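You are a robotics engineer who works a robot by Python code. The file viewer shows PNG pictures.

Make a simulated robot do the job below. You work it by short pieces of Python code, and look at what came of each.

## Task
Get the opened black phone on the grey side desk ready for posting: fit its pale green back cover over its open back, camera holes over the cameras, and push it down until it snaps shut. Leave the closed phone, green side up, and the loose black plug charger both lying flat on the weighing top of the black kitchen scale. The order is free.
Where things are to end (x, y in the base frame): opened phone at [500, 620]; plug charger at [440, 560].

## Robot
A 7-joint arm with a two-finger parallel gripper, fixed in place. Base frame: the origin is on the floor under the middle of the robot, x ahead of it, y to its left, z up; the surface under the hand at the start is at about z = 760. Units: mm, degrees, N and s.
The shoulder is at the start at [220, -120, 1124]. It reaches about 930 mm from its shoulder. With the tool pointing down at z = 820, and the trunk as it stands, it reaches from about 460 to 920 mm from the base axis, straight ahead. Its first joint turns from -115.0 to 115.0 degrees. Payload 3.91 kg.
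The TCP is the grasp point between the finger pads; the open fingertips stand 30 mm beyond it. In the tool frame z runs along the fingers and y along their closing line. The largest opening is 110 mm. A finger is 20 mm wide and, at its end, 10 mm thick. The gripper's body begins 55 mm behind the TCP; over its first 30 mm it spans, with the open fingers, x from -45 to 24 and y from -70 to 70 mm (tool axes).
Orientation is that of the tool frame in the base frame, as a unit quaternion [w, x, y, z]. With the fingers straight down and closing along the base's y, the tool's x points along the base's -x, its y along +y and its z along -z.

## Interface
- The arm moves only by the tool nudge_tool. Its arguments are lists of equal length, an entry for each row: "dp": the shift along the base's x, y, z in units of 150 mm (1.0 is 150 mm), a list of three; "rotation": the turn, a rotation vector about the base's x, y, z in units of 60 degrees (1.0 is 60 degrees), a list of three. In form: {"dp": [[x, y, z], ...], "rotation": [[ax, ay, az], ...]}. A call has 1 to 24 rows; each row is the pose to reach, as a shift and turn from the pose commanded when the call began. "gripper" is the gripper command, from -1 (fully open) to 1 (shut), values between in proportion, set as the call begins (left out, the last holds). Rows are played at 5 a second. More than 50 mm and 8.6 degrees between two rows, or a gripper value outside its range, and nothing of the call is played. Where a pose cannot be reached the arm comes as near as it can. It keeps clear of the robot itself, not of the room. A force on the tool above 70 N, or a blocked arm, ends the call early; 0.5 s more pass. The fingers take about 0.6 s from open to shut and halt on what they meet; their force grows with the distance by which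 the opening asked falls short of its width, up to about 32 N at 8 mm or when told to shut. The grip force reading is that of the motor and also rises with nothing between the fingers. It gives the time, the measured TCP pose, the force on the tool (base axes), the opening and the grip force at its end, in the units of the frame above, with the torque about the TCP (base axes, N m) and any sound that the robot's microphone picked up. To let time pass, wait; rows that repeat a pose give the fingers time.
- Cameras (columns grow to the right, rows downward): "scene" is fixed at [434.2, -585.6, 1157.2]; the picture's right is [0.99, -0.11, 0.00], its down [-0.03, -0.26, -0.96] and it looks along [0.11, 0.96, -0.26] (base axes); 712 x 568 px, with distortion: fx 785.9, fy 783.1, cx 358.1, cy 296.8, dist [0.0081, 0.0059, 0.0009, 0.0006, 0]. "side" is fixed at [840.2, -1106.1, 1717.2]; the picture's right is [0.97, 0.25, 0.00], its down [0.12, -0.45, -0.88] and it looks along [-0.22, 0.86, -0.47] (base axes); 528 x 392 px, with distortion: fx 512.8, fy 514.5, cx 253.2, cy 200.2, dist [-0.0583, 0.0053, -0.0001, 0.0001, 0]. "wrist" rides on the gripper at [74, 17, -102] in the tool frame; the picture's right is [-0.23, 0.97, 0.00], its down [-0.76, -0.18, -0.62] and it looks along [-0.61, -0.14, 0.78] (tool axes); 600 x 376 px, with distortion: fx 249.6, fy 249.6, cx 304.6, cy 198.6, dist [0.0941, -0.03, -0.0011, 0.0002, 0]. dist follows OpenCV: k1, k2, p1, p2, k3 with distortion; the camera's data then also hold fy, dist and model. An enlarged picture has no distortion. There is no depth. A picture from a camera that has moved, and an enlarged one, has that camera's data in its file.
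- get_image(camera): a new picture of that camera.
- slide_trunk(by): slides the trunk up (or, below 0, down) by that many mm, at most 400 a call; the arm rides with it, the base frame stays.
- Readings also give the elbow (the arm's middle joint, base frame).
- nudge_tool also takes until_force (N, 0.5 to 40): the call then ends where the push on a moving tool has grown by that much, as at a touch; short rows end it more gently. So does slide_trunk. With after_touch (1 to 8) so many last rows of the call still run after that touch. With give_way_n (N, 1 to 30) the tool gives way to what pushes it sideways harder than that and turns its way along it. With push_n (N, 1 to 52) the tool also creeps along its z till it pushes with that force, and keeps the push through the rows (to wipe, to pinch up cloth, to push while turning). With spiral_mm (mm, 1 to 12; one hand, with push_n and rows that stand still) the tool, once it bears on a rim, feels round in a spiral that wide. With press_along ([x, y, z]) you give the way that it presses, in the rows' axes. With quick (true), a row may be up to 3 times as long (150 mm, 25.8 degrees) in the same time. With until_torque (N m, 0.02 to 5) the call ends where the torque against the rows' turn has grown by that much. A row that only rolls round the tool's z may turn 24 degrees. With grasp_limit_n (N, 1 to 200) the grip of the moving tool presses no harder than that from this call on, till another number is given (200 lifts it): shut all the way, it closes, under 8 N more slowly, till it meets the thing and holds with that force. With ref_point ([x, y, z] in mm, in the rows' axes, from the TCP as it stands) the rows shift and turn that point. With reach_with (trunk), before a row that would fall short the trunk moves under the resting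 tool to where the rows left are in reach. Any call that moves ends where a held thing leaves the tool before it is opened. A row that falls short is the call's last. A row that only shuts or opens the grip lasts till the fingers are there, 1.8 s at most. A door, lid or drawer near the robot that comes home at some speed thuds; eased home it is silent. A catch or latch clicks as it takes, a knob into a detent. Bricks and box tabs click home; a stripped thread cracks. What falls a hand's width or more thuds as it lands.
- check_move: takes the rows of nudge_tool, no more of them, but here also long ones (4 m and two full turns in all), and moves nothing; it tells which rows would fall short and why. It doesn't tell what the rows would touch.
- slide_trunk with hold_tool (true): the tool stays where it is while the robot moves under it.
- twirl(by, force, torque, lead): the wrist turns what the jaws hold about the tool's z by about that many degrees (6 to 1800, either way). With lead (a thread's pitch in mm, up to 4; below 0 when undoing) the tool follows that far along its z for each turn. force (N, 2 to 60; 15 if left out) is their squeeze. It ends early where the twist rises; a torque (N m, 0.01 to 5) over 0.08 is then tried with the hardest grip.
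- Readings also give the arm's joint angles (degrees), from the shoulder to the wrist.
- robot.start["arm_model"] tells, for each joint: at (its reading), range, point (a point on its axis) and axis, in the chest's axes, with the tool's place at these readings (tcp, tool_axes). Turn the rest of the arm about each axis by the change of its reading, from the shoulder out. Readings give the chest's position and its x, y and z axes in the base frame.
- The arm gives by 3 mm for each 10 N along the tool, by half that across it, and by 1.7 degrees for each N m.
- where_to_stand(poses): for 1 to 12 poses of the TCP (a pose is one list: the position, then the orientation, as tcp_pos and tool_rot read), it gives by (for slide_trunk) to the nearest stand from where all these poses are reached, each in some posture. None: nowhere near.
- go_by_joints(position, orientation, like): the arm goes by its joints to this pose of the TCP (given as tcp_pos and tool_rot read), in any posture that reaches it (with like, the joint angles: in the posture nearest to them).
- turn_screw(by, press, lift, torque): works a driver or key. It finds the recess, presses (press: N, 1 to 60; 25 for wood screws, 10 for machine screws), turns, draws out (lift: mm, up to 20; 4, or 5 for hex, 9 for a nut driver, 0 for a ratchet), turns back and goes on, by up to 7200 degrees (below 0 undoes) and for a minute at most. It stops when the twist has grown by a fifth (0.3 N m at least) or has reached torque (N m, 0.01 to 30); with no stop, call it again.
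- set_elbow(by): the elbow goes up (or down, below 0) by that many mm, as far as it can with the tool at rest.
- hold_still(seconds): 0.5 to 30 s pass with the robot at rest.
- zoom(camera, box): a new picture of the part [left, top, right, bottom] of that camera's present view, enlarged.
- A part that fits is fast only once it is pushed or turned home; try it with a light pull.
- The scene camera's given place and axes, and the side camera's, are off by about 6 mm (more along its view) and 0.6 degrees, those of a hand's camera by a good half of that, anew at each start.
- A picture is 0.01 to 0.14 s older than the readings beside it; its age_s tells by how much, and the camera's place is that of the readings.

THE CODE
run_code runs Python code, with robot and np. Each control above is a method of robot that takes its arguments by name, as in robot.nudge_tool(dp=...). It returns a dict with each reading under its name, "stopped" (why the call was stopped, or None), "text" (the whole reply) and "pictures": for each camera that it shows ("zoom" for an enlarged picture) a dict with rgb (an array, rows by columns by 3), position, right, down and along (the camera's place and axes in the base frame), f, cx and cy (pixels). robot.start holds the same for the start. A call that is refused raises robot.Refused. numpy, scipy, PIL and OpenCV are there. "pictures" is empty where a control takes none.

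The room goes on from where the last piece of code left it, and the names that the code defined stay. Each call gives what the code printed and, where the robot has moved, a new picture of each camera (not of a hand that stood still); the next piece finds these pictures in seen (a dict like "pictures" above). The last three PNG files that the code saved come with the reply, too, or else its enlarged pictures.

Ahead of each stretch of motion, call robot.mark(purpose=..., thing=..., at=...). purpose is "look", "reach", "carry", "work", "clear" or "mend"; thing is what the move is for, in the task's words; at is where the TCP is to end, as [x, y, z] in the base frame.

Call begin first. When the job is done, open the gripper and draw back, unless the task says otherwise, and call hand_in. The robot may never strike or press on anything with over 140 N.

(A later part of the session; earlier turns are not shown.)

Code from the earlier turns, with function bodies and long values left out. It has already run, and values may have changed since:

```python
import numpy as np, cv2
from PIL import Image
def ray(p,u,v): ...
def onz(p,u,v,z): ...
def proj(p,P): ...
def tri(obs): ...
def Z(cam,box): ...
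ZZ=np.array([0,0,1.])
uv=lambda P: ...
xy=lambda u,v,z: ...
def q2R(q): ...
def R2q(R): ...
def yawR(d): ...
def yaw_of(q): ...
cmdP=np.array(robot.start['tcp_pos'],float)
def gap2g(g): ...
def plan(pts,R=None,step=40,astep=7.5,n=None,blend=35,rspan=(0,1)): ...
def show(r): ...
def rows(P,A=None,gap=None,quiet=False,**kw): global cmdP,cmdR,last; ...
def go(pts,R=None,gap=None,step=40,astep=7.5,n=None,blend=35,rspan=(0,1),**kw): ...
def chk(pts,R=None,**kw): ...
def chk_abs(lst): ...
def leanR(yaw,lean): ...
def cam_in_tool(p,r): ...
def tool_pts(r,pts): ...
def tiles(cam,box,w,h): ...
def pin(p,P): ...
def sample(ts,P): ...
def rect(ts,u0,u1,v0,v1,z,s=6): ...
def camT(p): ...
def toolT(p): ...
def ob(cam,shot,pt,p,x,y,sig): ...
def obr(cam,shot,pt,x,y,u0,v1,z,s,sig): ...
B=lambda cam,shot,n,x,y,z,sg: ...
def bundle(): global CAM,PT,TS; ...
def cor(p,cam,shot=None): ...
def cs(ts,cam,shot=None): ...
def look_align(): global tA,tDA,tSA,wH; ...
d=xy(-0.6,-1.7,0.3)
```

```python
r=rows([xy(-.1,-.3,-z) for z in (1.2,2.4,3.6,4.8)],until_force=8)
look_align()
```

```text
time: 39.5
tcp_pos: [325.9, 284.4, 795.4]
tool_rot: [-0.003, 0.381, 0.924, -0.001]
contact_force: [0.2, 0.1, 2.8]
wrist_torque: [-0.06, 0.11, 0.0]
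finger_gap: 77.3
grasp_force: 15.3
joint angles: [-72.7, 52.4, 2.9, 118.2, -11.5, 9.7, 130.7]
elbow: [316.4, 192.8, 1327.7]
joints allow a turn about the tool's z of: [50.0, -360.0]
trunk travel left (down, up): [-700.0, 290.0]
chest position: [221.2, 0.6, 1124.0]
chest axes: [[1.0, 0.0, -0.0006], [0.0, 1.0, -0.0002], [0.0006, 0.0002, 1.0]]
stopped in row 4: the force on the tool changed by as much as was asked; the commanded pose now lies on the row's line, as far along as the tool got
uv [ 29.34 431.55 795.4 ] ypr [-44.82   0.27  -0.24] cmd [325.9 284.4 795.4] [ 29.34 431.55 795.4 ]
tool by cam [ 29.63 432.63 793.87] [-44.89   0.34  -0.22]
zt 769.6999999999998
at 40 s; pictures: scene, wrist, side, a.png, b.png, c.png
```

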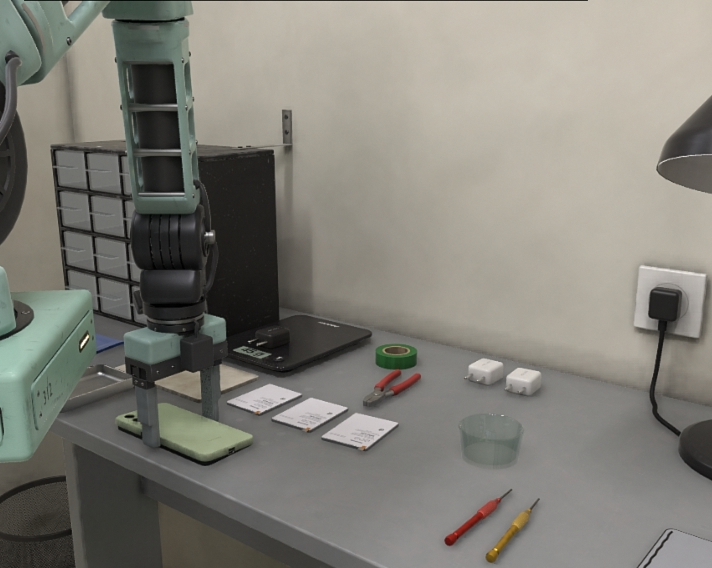

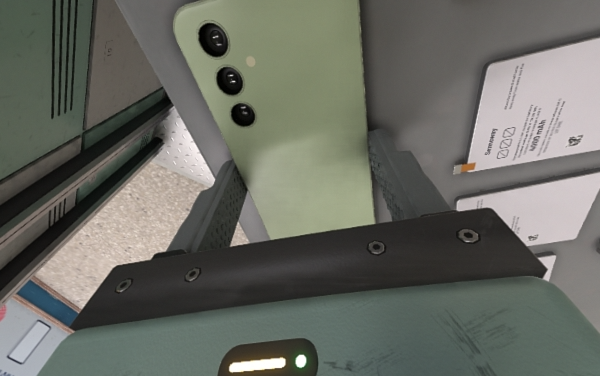

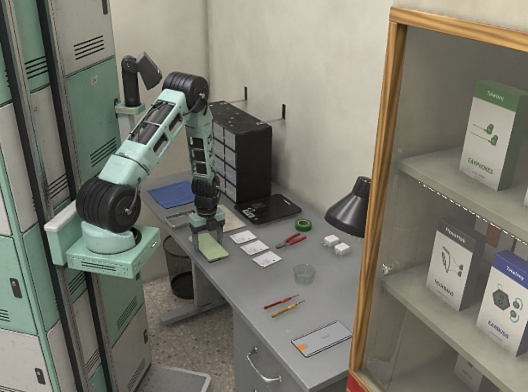

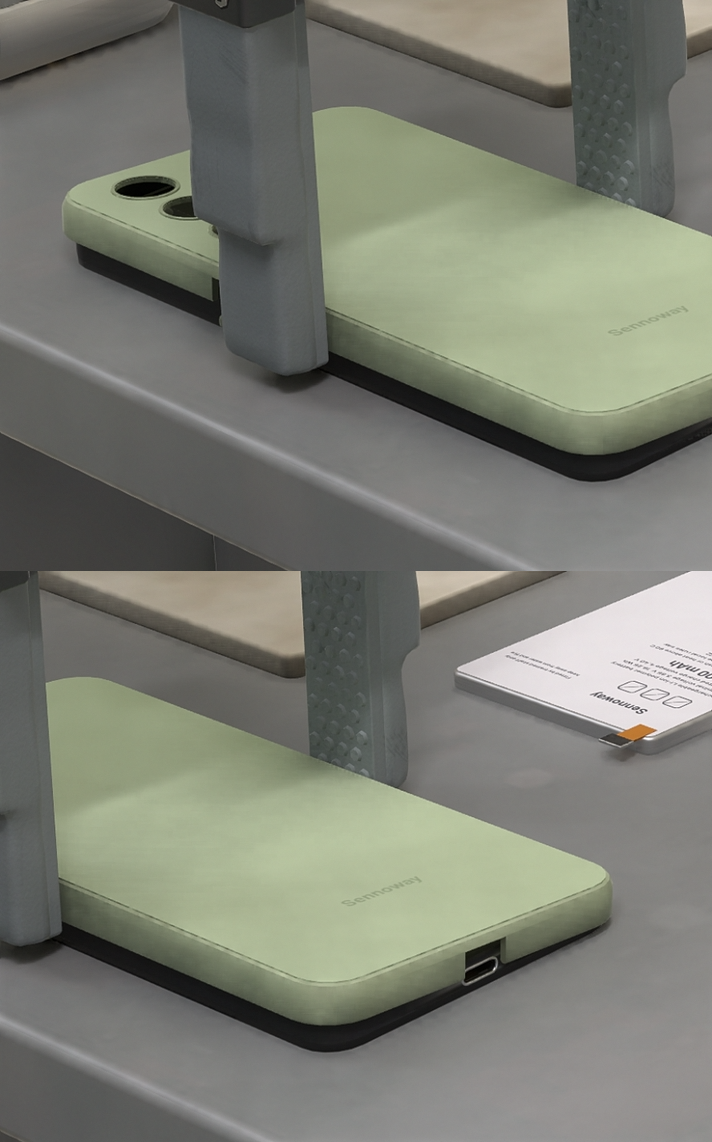

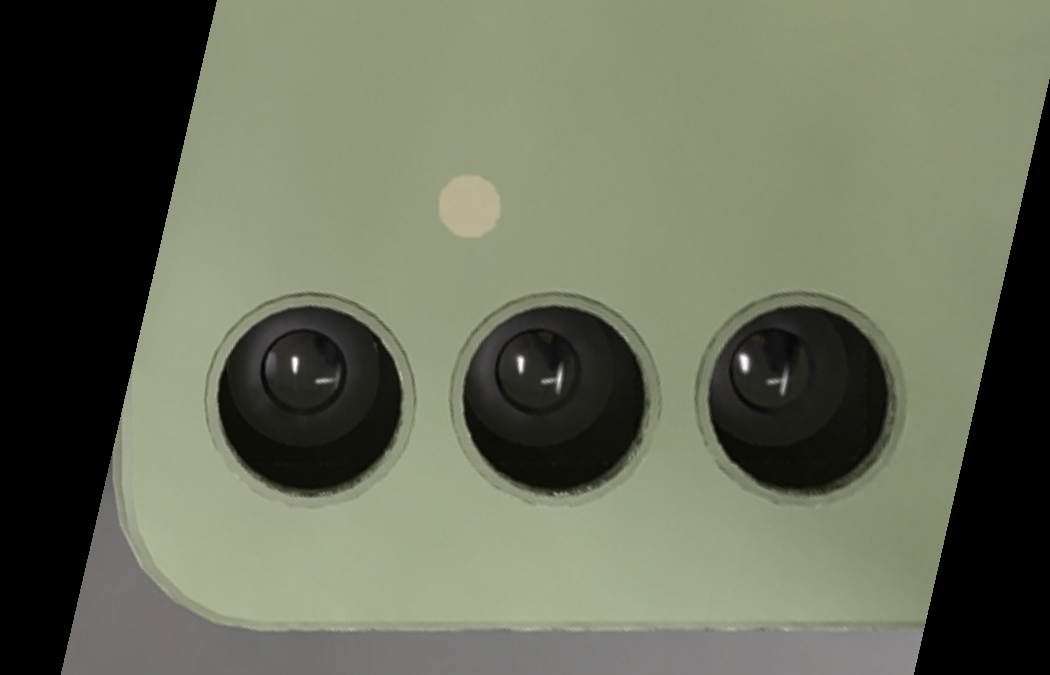

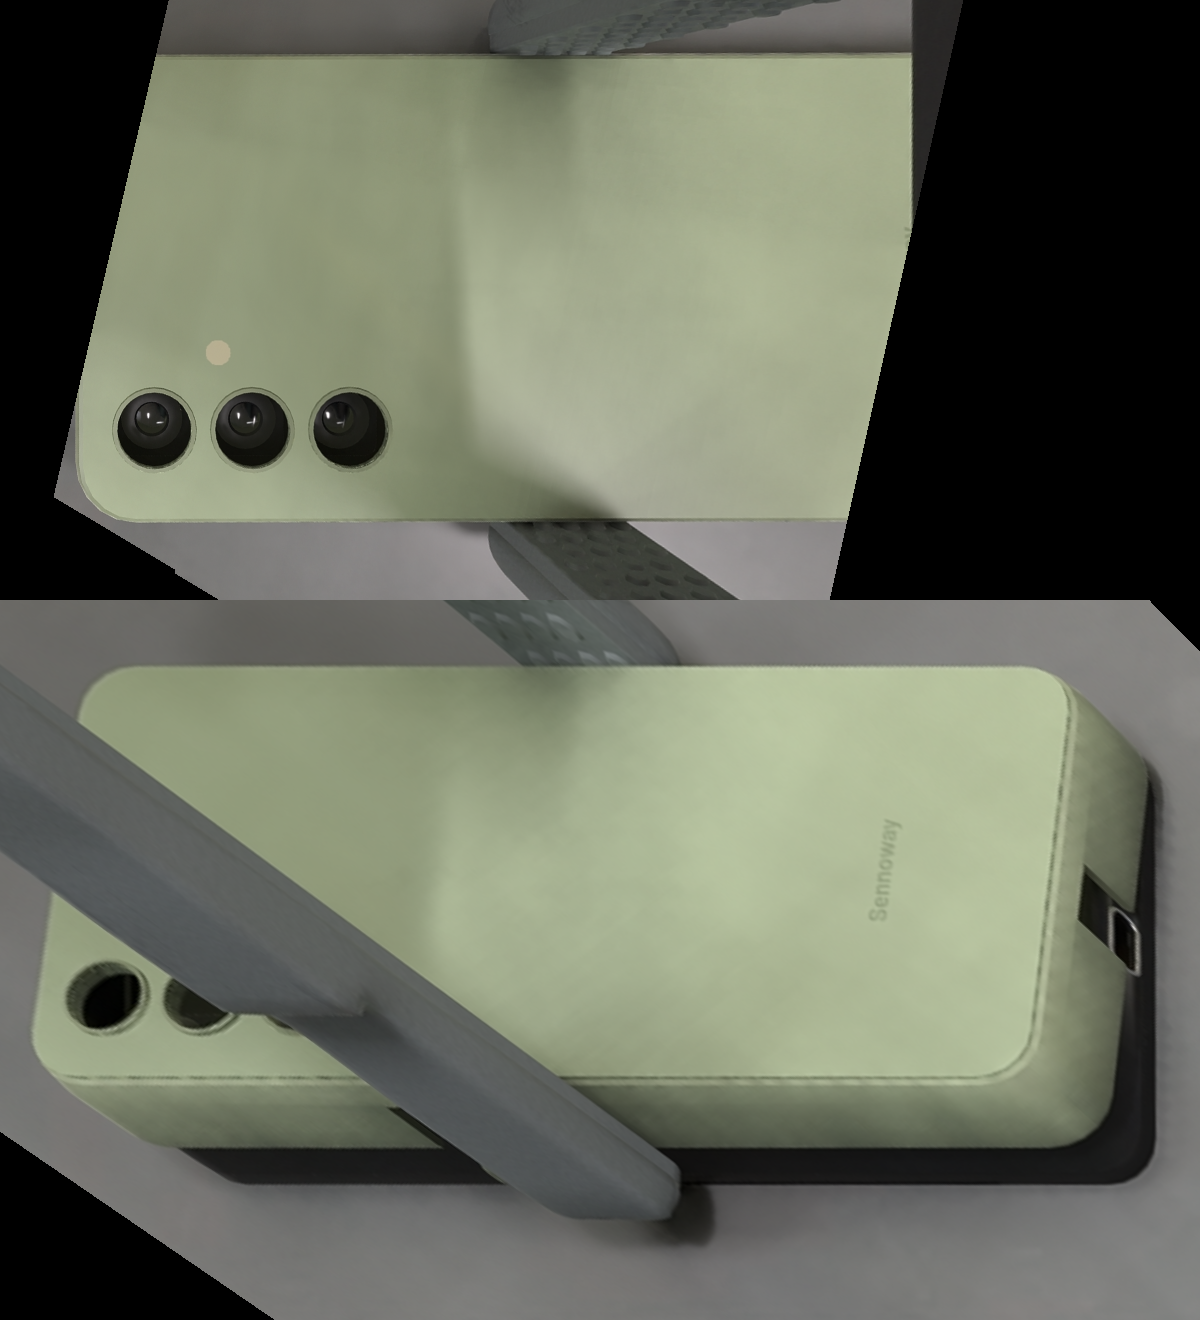

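```python
robot.mark(purpose='clear',thing='pale green back cover',at=(cmdP+ZZ*1).tolist())
r=rows([[0,0,0.8],[0,0,1.0]],gap=90)
look_align()
```

```text
time: 40.5
tcp_pos: [325.4, 284.8, 794.6]
tool_rot: [0.0, 0.382, 0.924, 0.0]
contact_force: [0.0, -0.3, 0.0]
wrist_torque: [0.02, 0.01, 0.01]
finger_gap: 90.4
grasp_force: 0.0
joint angles: [-73.6, 52.3, 2.3, 118.4, -11.4, 9.5, 131.1]
elbow: [309.3, 191.4, 1327.5]
joints allow a turn about the tool's z of: [50.0, -360.0]
trunk travel left (down, up): [-700.0, 290.0]
chest position: [221.3, 0.7, 1124.1]
chest axes: [[1.0, 0.0, -0.0006], [0.0, 1.0, -0.0002], [0.0006, 0.0002, 1.0]]
uv [ 28.71 431.48 794.6 ] ypr [-44.92   0.     0.  ] cmd [325.9 284.4 796.4] [ 29.34 431.55 796.4 ]
tool by cam [ 28.57 432.88 794.25] [-44.87  -0.09  -0.01]
zt 768.9000000000001
at 40 s; pictures: scene, wrist, side, a.png, b.png, c.png
```

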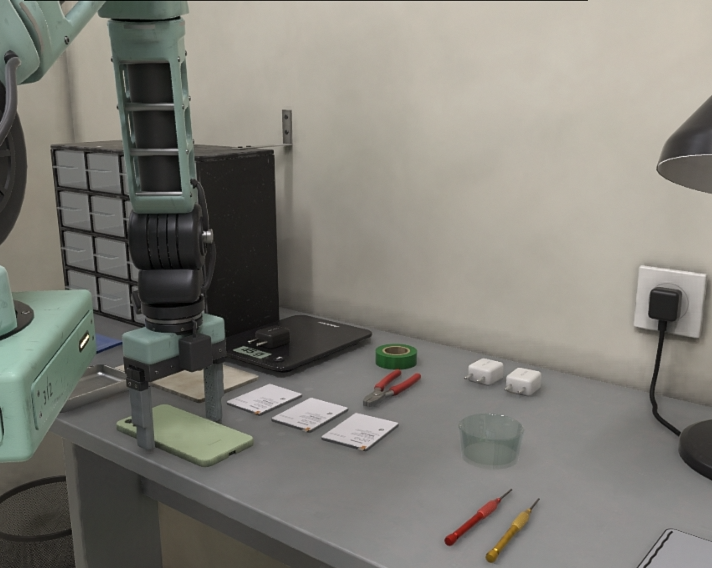

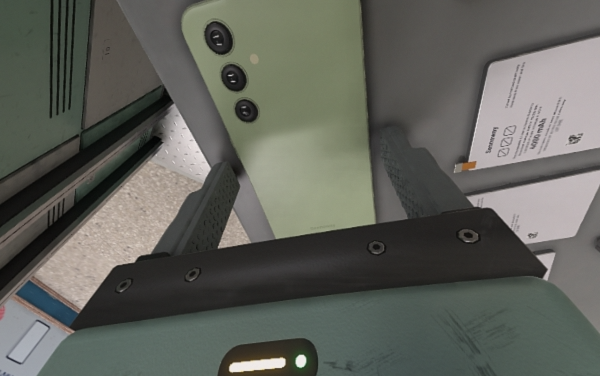

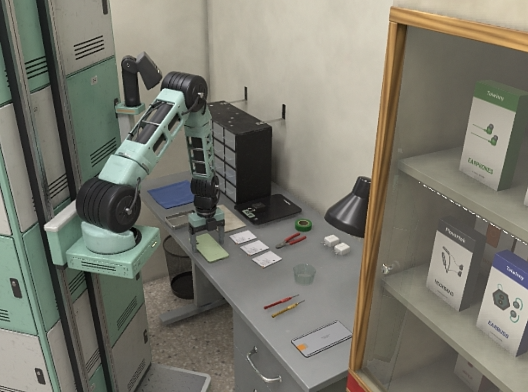

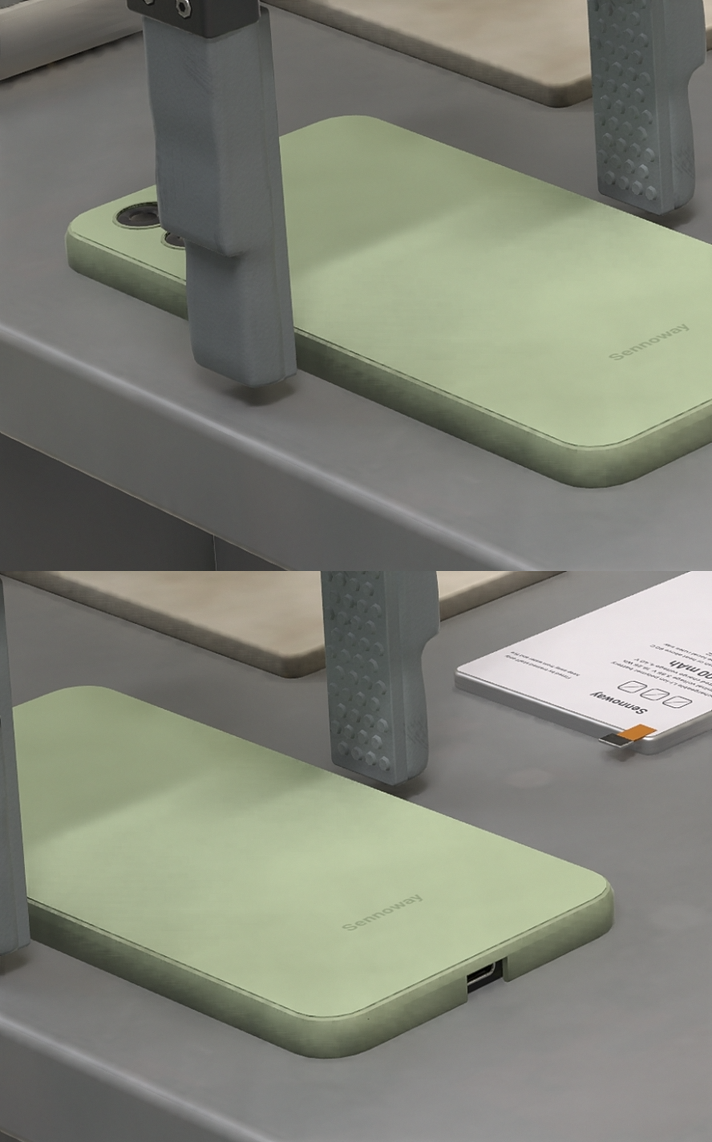

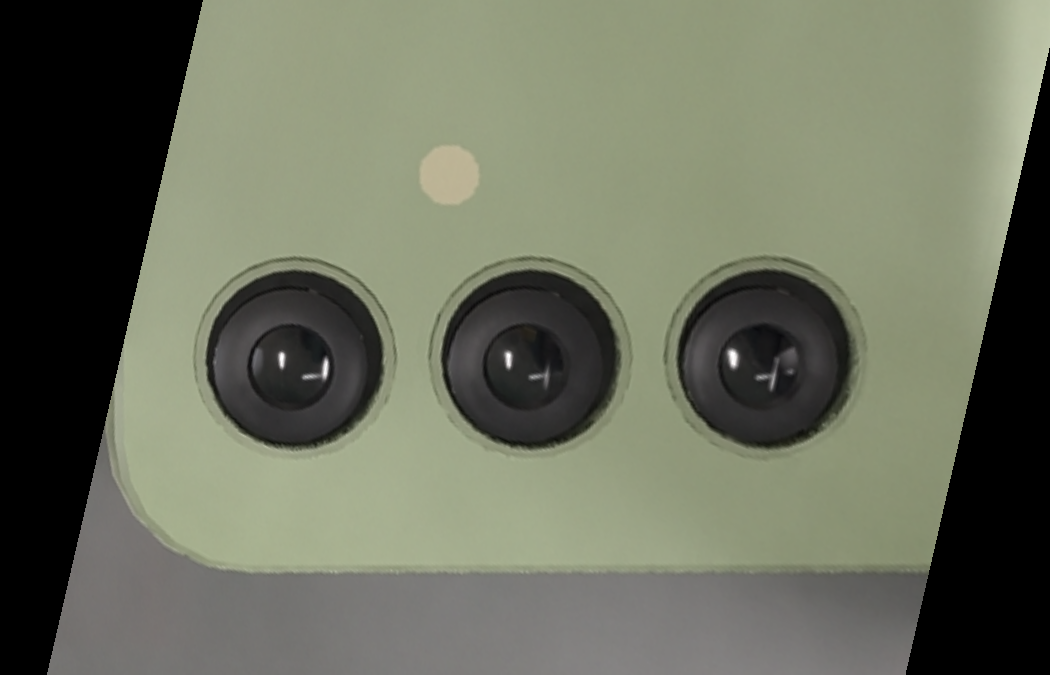

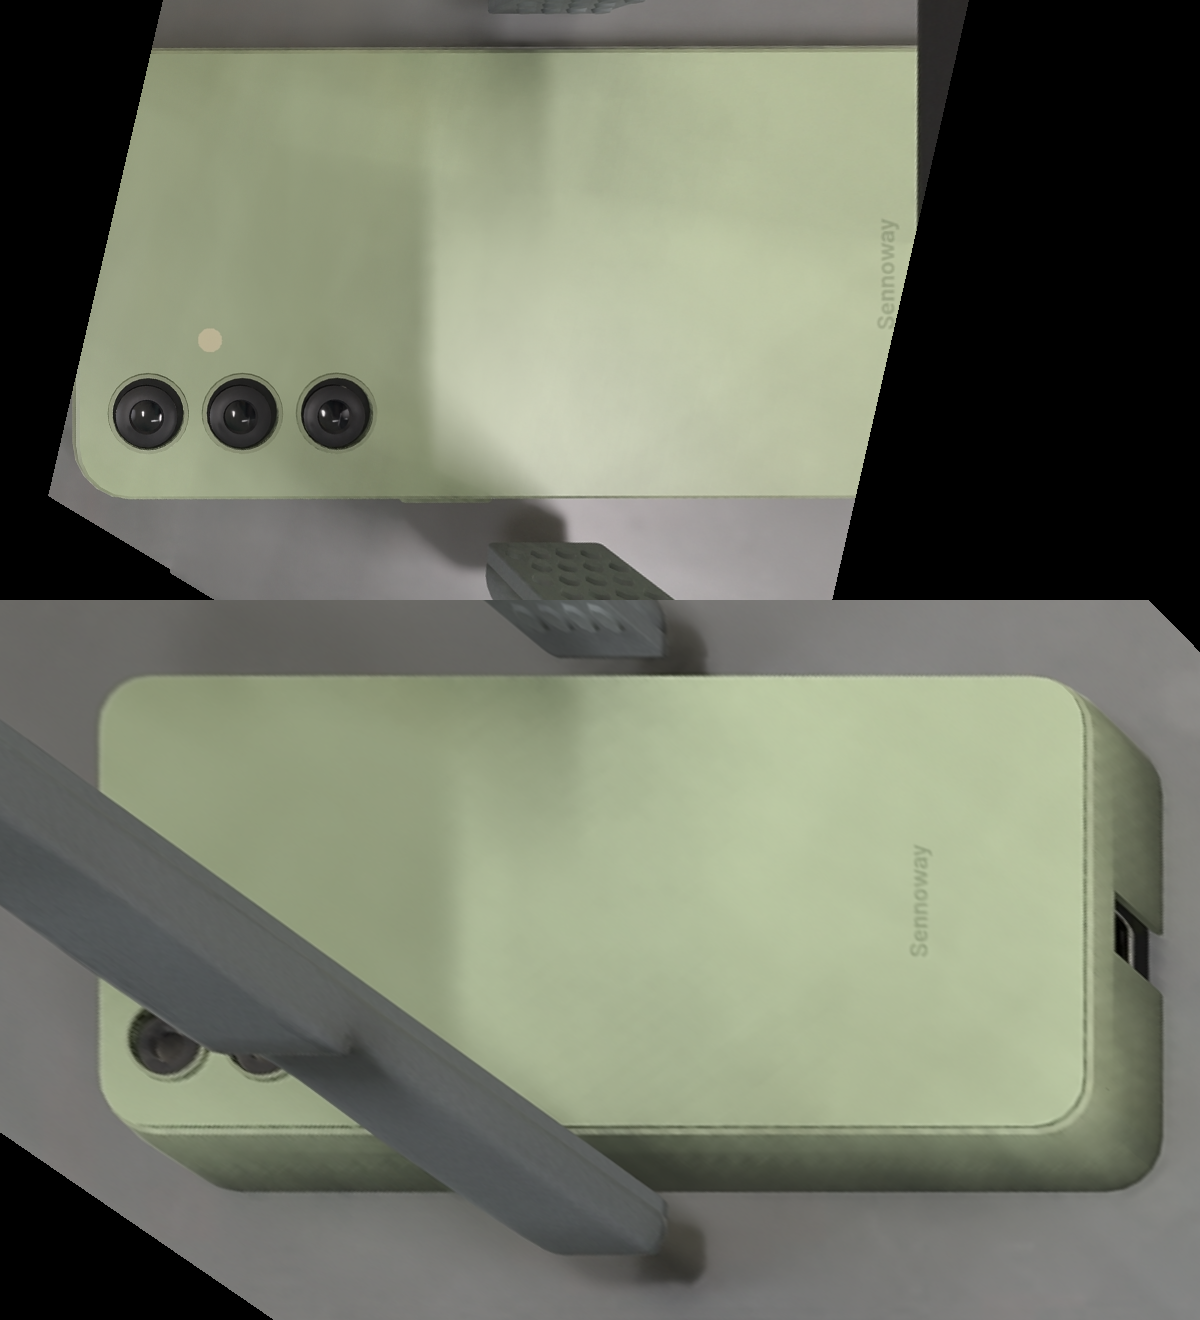

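```python
pp=xy(29.3,433.0,796.5)
robot.mark(purpose='work',thing='pale green back cover',at=pp.tolist())
r=go([pp+ZZ*13],step=9,quiet=True)
r=go([pp+ZZ*5],n=4,gap=0,grasp_limit_n=200,quiet=True)
print(r['tcp_pos'],r['finger_gap'],r['contact_force'])
r=rows([[0,0,0]]*3,push_n=28)
look_align()
```

```text
[327.3, 287.8, 800.8] 0.0 [-0.5, -0.9, -0.6]
time: 43.4
tcp_pos: [327.1, 285.5, 798.2]
tool_rot: [0.0, 0.382, 0.924, -0.001]
contact_force: [1.2, -4.4, 28.3]
mean force: [0.22, -2.48, 14.09]
wrist_torque: [-0.12, 0.01, 0.02]
finger_gap: 0.0
grasp_force: 22.4
joint angles: [-73.3, 52.1, 2.3, 118.0, -10.8, 10.2, 130.3]
elbow: [311.8, 191.4, 1328.9]
joints allow a turn about the tool's z of: [50.0, -360.0]
trunk travel left (down, up): [-700.0, 290.0]
chest position: [220.9, -0.1, 1124.8]
chest axes: [[1.0, -0.0001, -0.0002], [0.0001, 1.0, 0.0003], [0.0002, -0.0003, 1.0]]
heard: snap
uv [ 29.42 433.17 798.2 ] ypr [-44.92  -0.04  -0.11] cmd [327.1 285.5 798.2] [ 29.42 433.17 798.2 ]
tool by cam [ 29.41 433.73 796.18] [-44.88  -0.09  -0.08]
zt 772.5
at 43 s; pictures: scene, wrist, side, a.png, b.png, c.png
```

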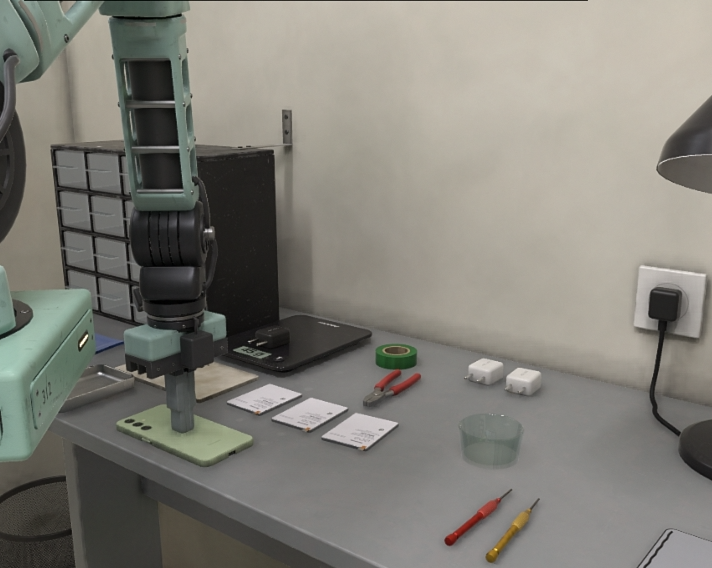

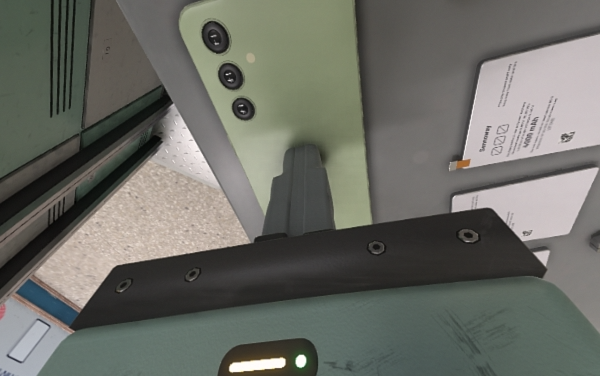

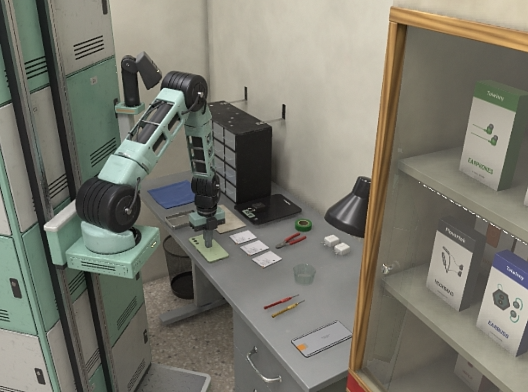

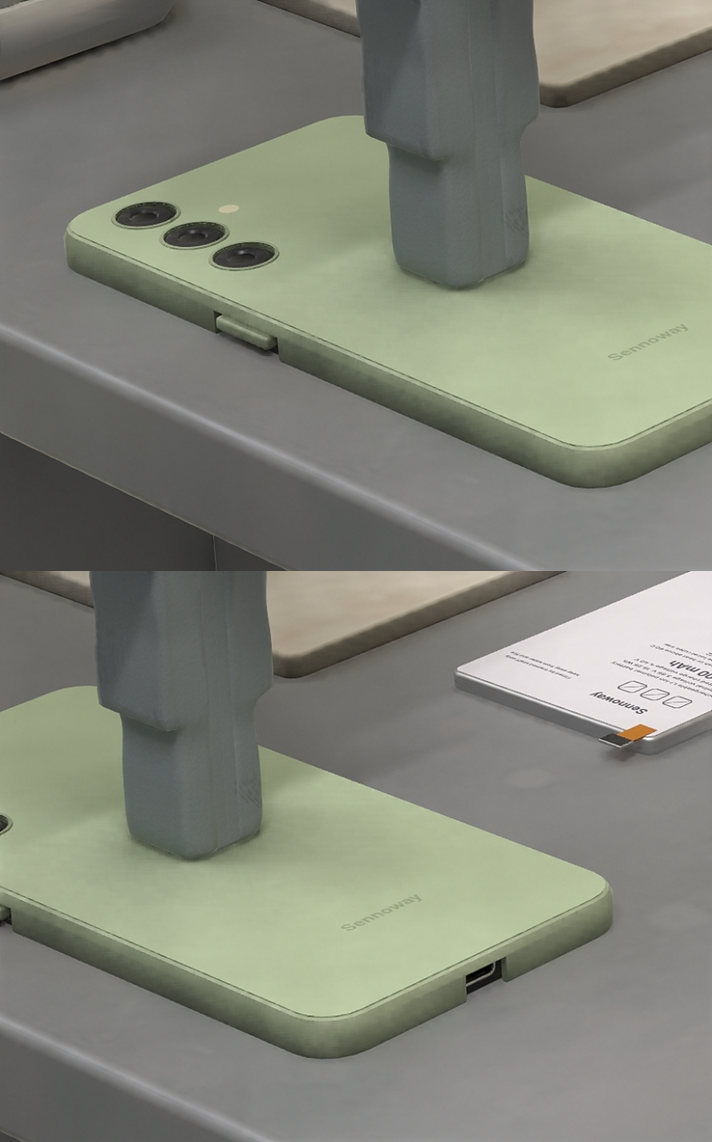

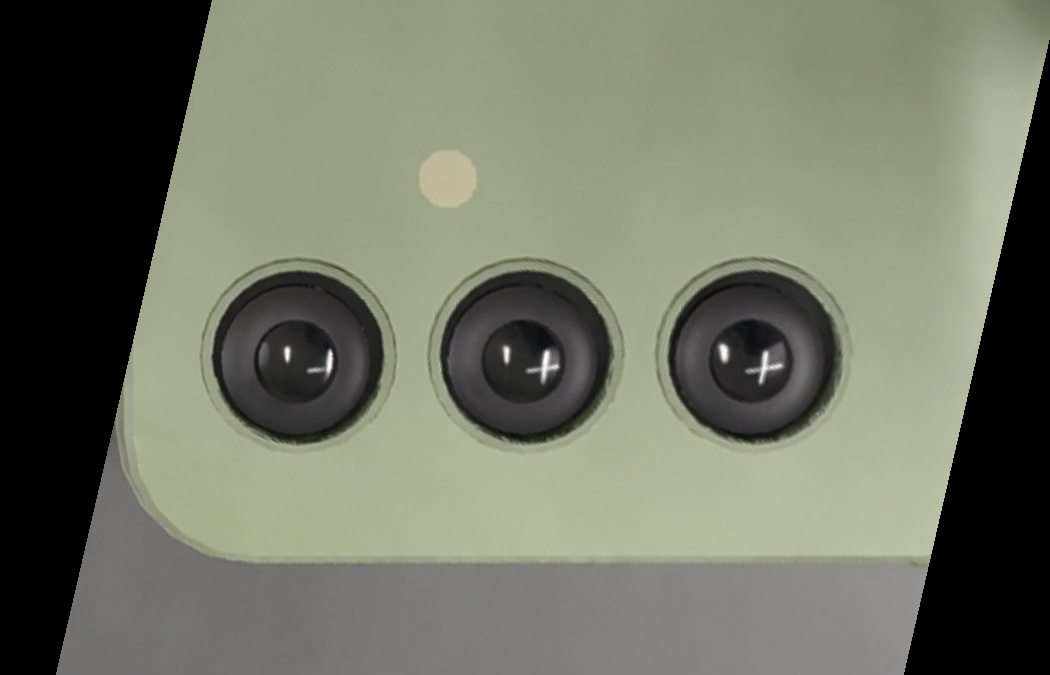

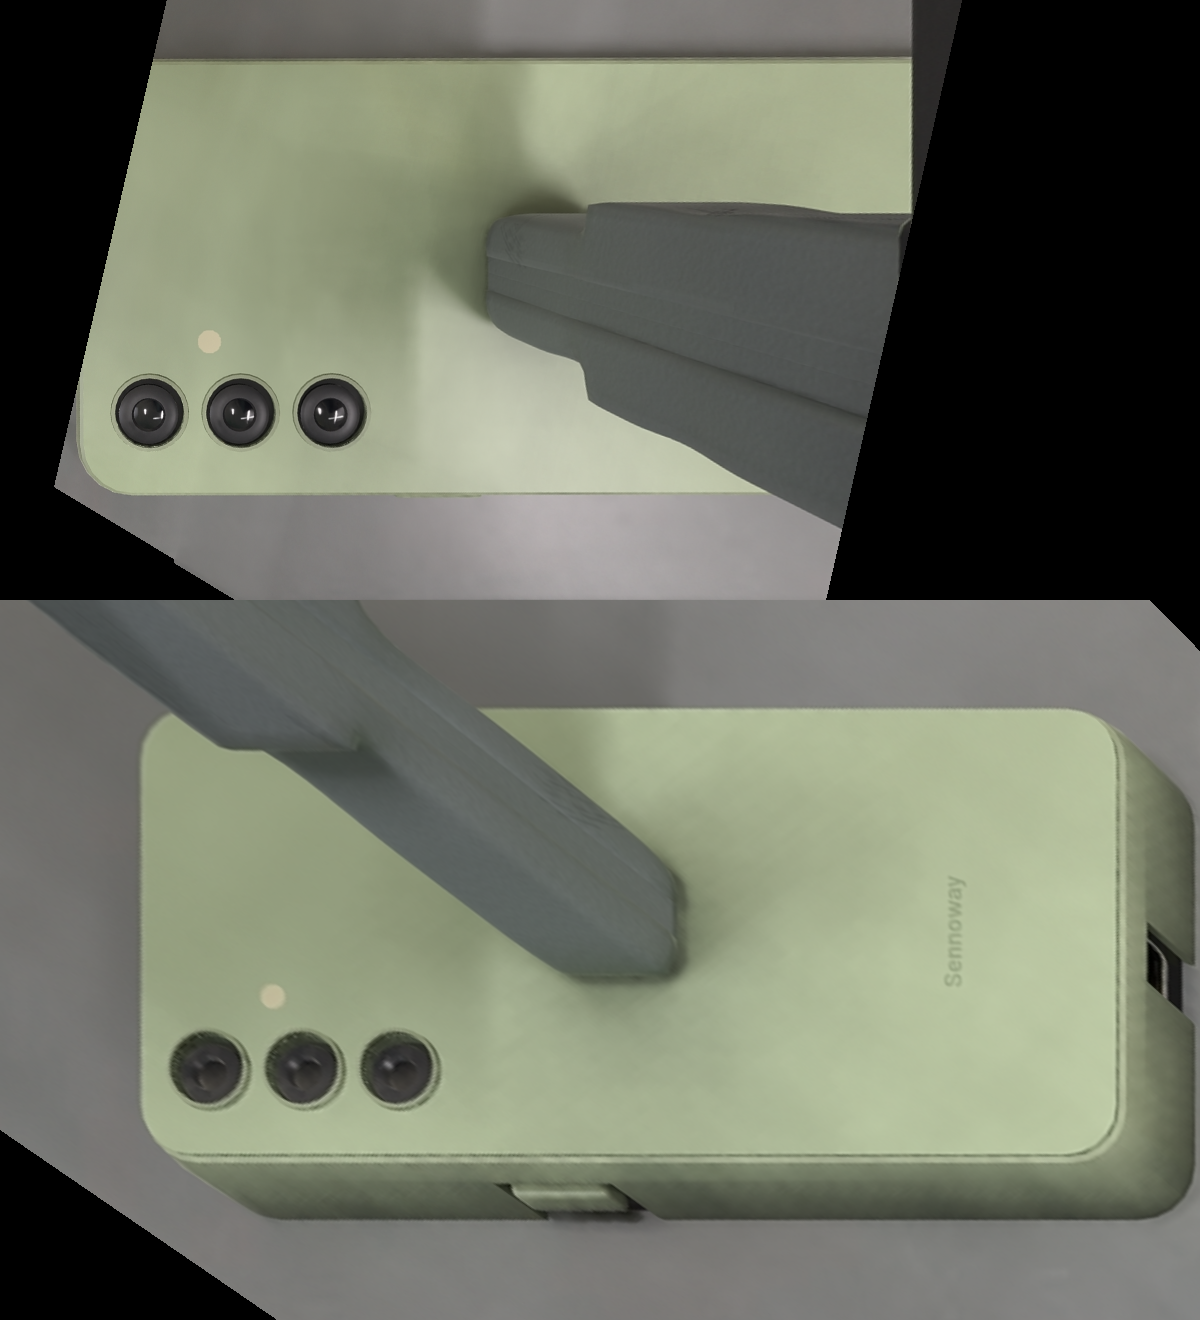

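```python
cmdP=xy(29.4,433.3,789.5); cmdR=yawR(-45.0)   # the aim lies about 8 mm under the pressed surface
Rg=leanR(-45.0,50)
apex=Rg.apply([-10,0,30]); print(uv(apex))
gP=xy(28.4,434.2,759.6)-apex
hov=gP+ZZ*17
N=9
e=np.array([0,.07,.21,.37,.53,.69,.84,.95,1])
A=np.outer(e,(Rg*cmdR.inv()).as_rotvec(degrees=True))
P=np.array([(hov-cmdP)*[1,1,0]*t+ZZ*z for t,z in zip(e,[13,20,22,22,21,19,17,15,hov[2]-cmdP[2]])])
t=robot.check_move(dp=(np.vstack([P,gP-cmdP])/150).tolist(),rotation=(np.vstack([A,A[-1]])/60).tolist())['text'];print(t,hov[2]-cmdP[2])
if 'every row' in t:
    robot.mark(purpose='reach',thing='closed phone',at=gP.tolist())
    r=rows(P,A,gap=92)
```

```text
[-16.55   0.   -26.94]
every row is in reach 14.044072721785938
time: 45.8
tcp_pos: [337.3, 274.6, 803.4]
tool_rot: [-0.392, 0.347, 0.836, 0.162]
contact_force: [0.7, 0.5, 0.6]
wrist_torque: [-0.03, 0.05, 0.01]
finger_gap: 91.7
grasp_force: 0.1
joint angles: [-6.8, 81.1, 48.3, 123.1, -31.1, 1.8, 102.4]
elbow: [594.2, -47.4, 1158.4]
joints allow a turn about the tool's z of: [180.0, -320.0]
trunk travel left (down, up): [-700.0, 290.0]
chest position: [221.3, -1.6, 1124.2]
chest axes: [[1.0, -0.0001, -0.001], [0.0001, 1.0, 0.0002], [0.001, -0.0002, 1.0]]
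uv [ 44.34 432.68 803.4 ] ypr [-45.13  50.22  -0.11] cmd [338.81 275.24 803.54] [ 44.95 434.2  803.54]
at 46 s; pictures: scene, wrist, side
```

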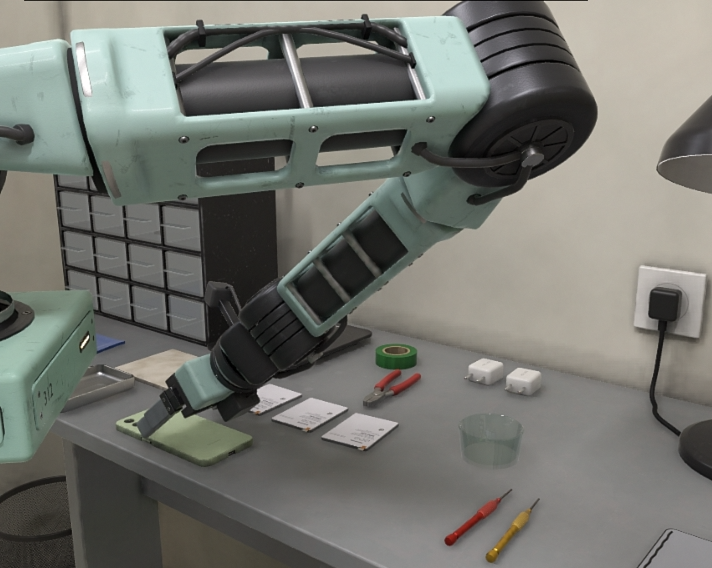

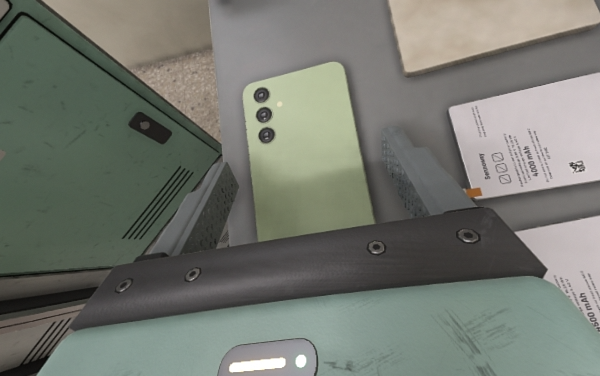

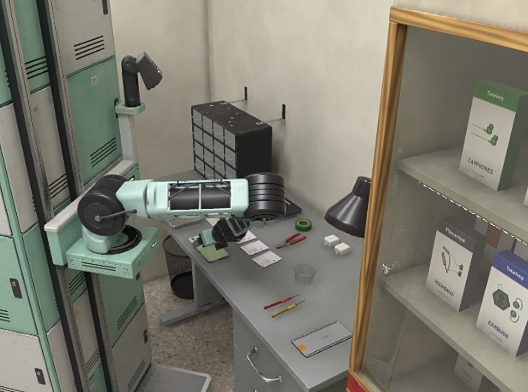

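```python
def place_pose(u,v,psi,dz=0):
    R=leanR(-45-psi,50); return xy(u,v,759.6+18.3+dz)-R.apply([-10,0,30]),R
for u,v,psi in [(-83,786,8),(-83,786,10),(-83,786,12),(-83,786,15),(-83,786,18)]:
    p,R=place_pose(u,v,psi); w=p-205*R.apply([0,0,1])
    print(u,v,psi,xy(u,v,0),'wrist horiz',np.linalg.norm((w-[220,-120,0])[:2]),w[2],robot.where_to_stand(poses=[list(p)+R2q(R)])['text'])
    chk_abs([(cmdP+ZZ*60,cmdR),(p+ZZ*55,R),(p,R)])
tP=tiles('wrist',[220,50,400,230],160,100)
Image.fromarray(rect(cs(tP,'w'),-65,135,370,500,766.5)).save('a.png')
Image.fromarray(Z('scene',[105,350,285,480])['rgb']).save('b.png')
```

```text
-83 786 8 [497.1  614.48   0.  ] wrist horiz 707.5427725001708 936.6155327075264 by: None
would fall short: row 3 (row 3: the arm is stretched; short by 27.0 mm and 0.0 degrees; the last pose is in reach with the trunk moved by -50.0 mm; with reach_with the robot looks for a place from which the rows are in reach)
-83 786 10 [497.1  614.48   0.  ] wrist horiz 701.9034284575059 936.6155327075264 by: None
would fall short: row 3 (row 3: the arm is stretched; short by 7.0 mm and 0.0 degrees; the last pose is in reach with the trunk moved by -50.0 mm; with reach_with the robot looks for a place from which the rows are in reach)
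-83 786 12 [497.1  614.48   0.  ] wrist horiz 696.3528804591278 936.6155327075264 by: None
every row is in reach
-83 786 15 [497.1  614.48   0.  ] wrist horiz 688.2132218558472 936.6155327075264 by: None
every row is in reach
-83 786 18 [497.1  614.48   0.  ] wrist horiz 680.3241836499233 936.6155327075264 by: -100.0
every row is in reach
at 46 s; pictures: scene, wrist, side, a.png, b.png
```

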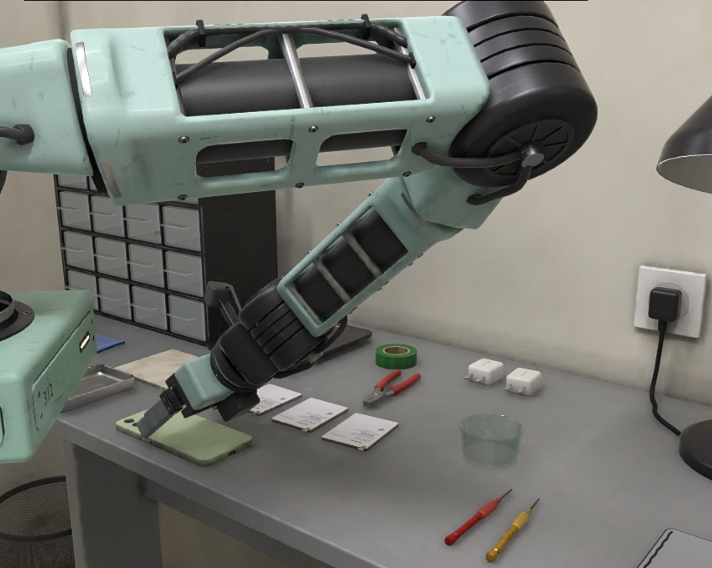

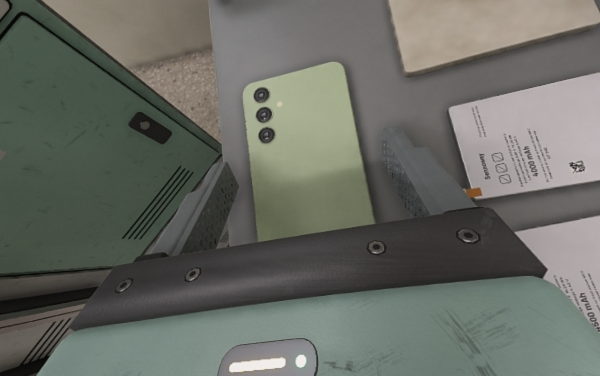

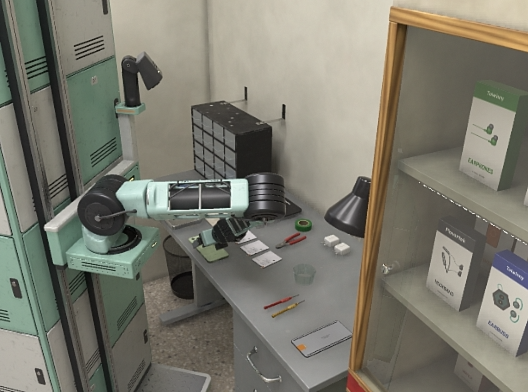

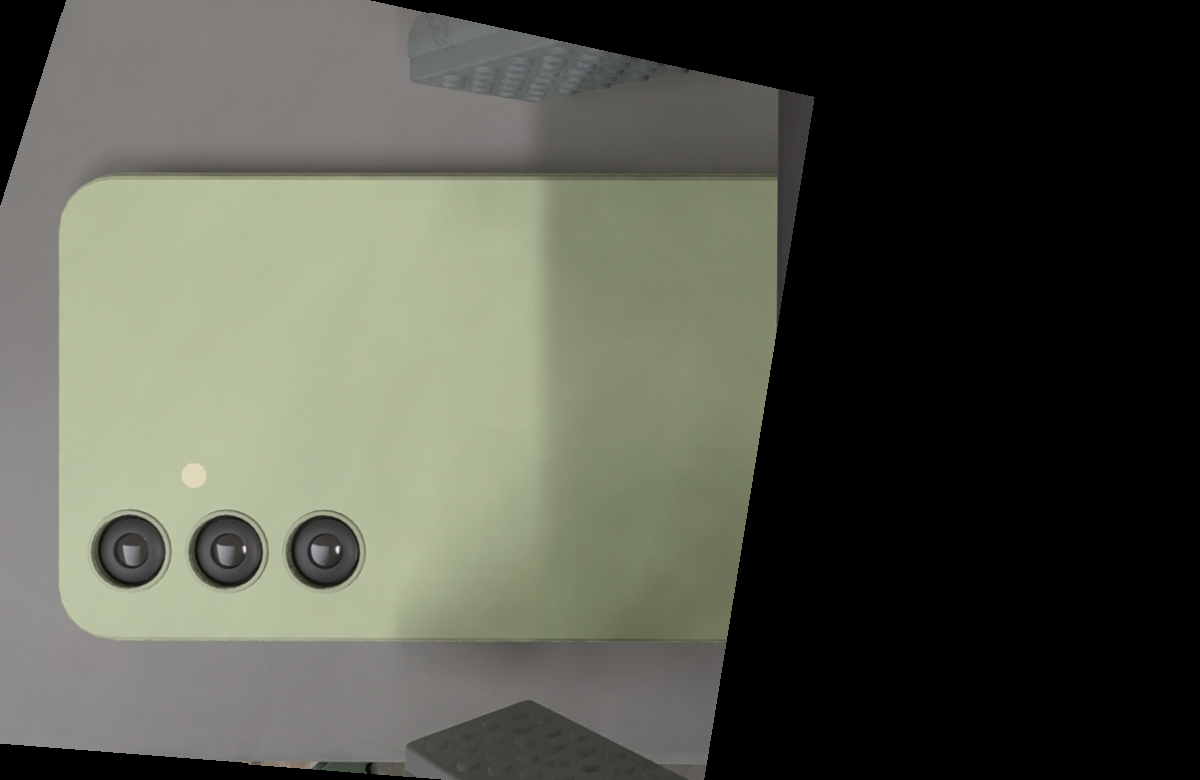

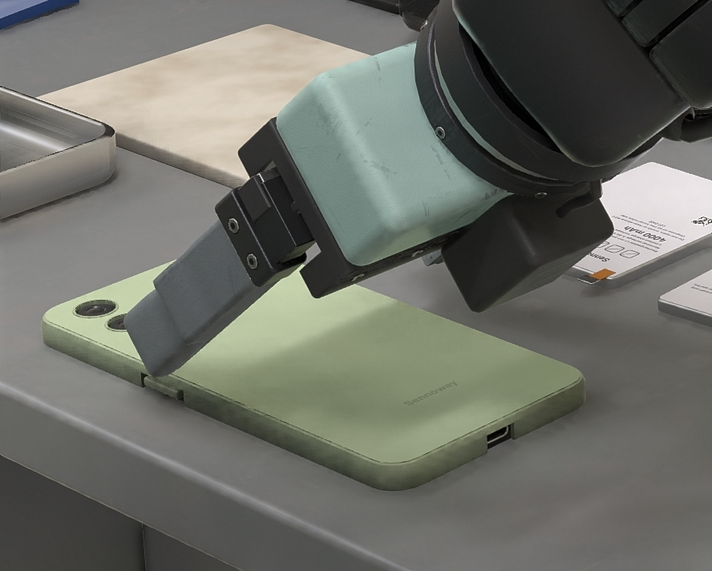

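```python
robot.mark(purpose='reach',thing='closed phone',at=gP.tolist())
r=robot.slide_trunk(by=-100,hold_tool=True); last=r; show(r)
tP=tiles('wrist',[190,50,430,230],160,100)
t_,R_=toolT(tP[0]);print('tool by cam',uv(t_),yaw_of(R2q(R_)),'apex',uv(t_+R_.apply([-10,0,30])),'cam',uv(cor(tP[0],'w')['position']))
Image.fromarray(rect(cs(tP,'w'),-65,135,370,500,766.5)).save('a.png')
sQ=Z('scene',[105,370,225,466]);Image.fromarray(sQ['rgb']).save('b.png')
for n in ('Fa','Fb'): print(n,proj(cor(sQ,'s'),t_+R_.apply(PT[n]-[0,r['finger_gap']/2,0])))
```

```text
time: 47.9
tcp_pos: [337.1, 274.1, 803.9]
tool_rot: [-0.391, 0.347, 0.837, 0.161]
contact_force: [0.6, -0.5, -0.7]
wrist_torque: [-0.01, -0.01, 0.02]
finger_gap: 91.7
grasp_force: 0.2
joint angles: [-2.7, 69.2, 57.9, 129.9, -29.3, 6.2, 111.5]
elbow: [581.3, -71.1, 1141.3]
trunk travel left (down, up): [-600.0, 390.0]
chest position: [220.2, -0.2, 1026.4]
chest axes: [[1.0, 0.0, -0.001], [0.0, 1.0, 0.0002], [0.001, -0.0002, 1.0]]
uv [ 44.55 432.18 803.9 ] ypr [-45.11  50.03  -0.16] cmd [338.81 275.24 803.54] [ 44.95 434.2  803.54]
tool by cam [ 44.2  434.38 802.37] [-45.27  50.03  -0.27] apex [ 27.64 434.32 775.43] cam [ 77.01 453.36 928.05]
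Fa [[347.46 174.51]]
Fb [[375.07 226.75]]
at 48 s; pictures: scene, wrist, side, a.png, b.png
```

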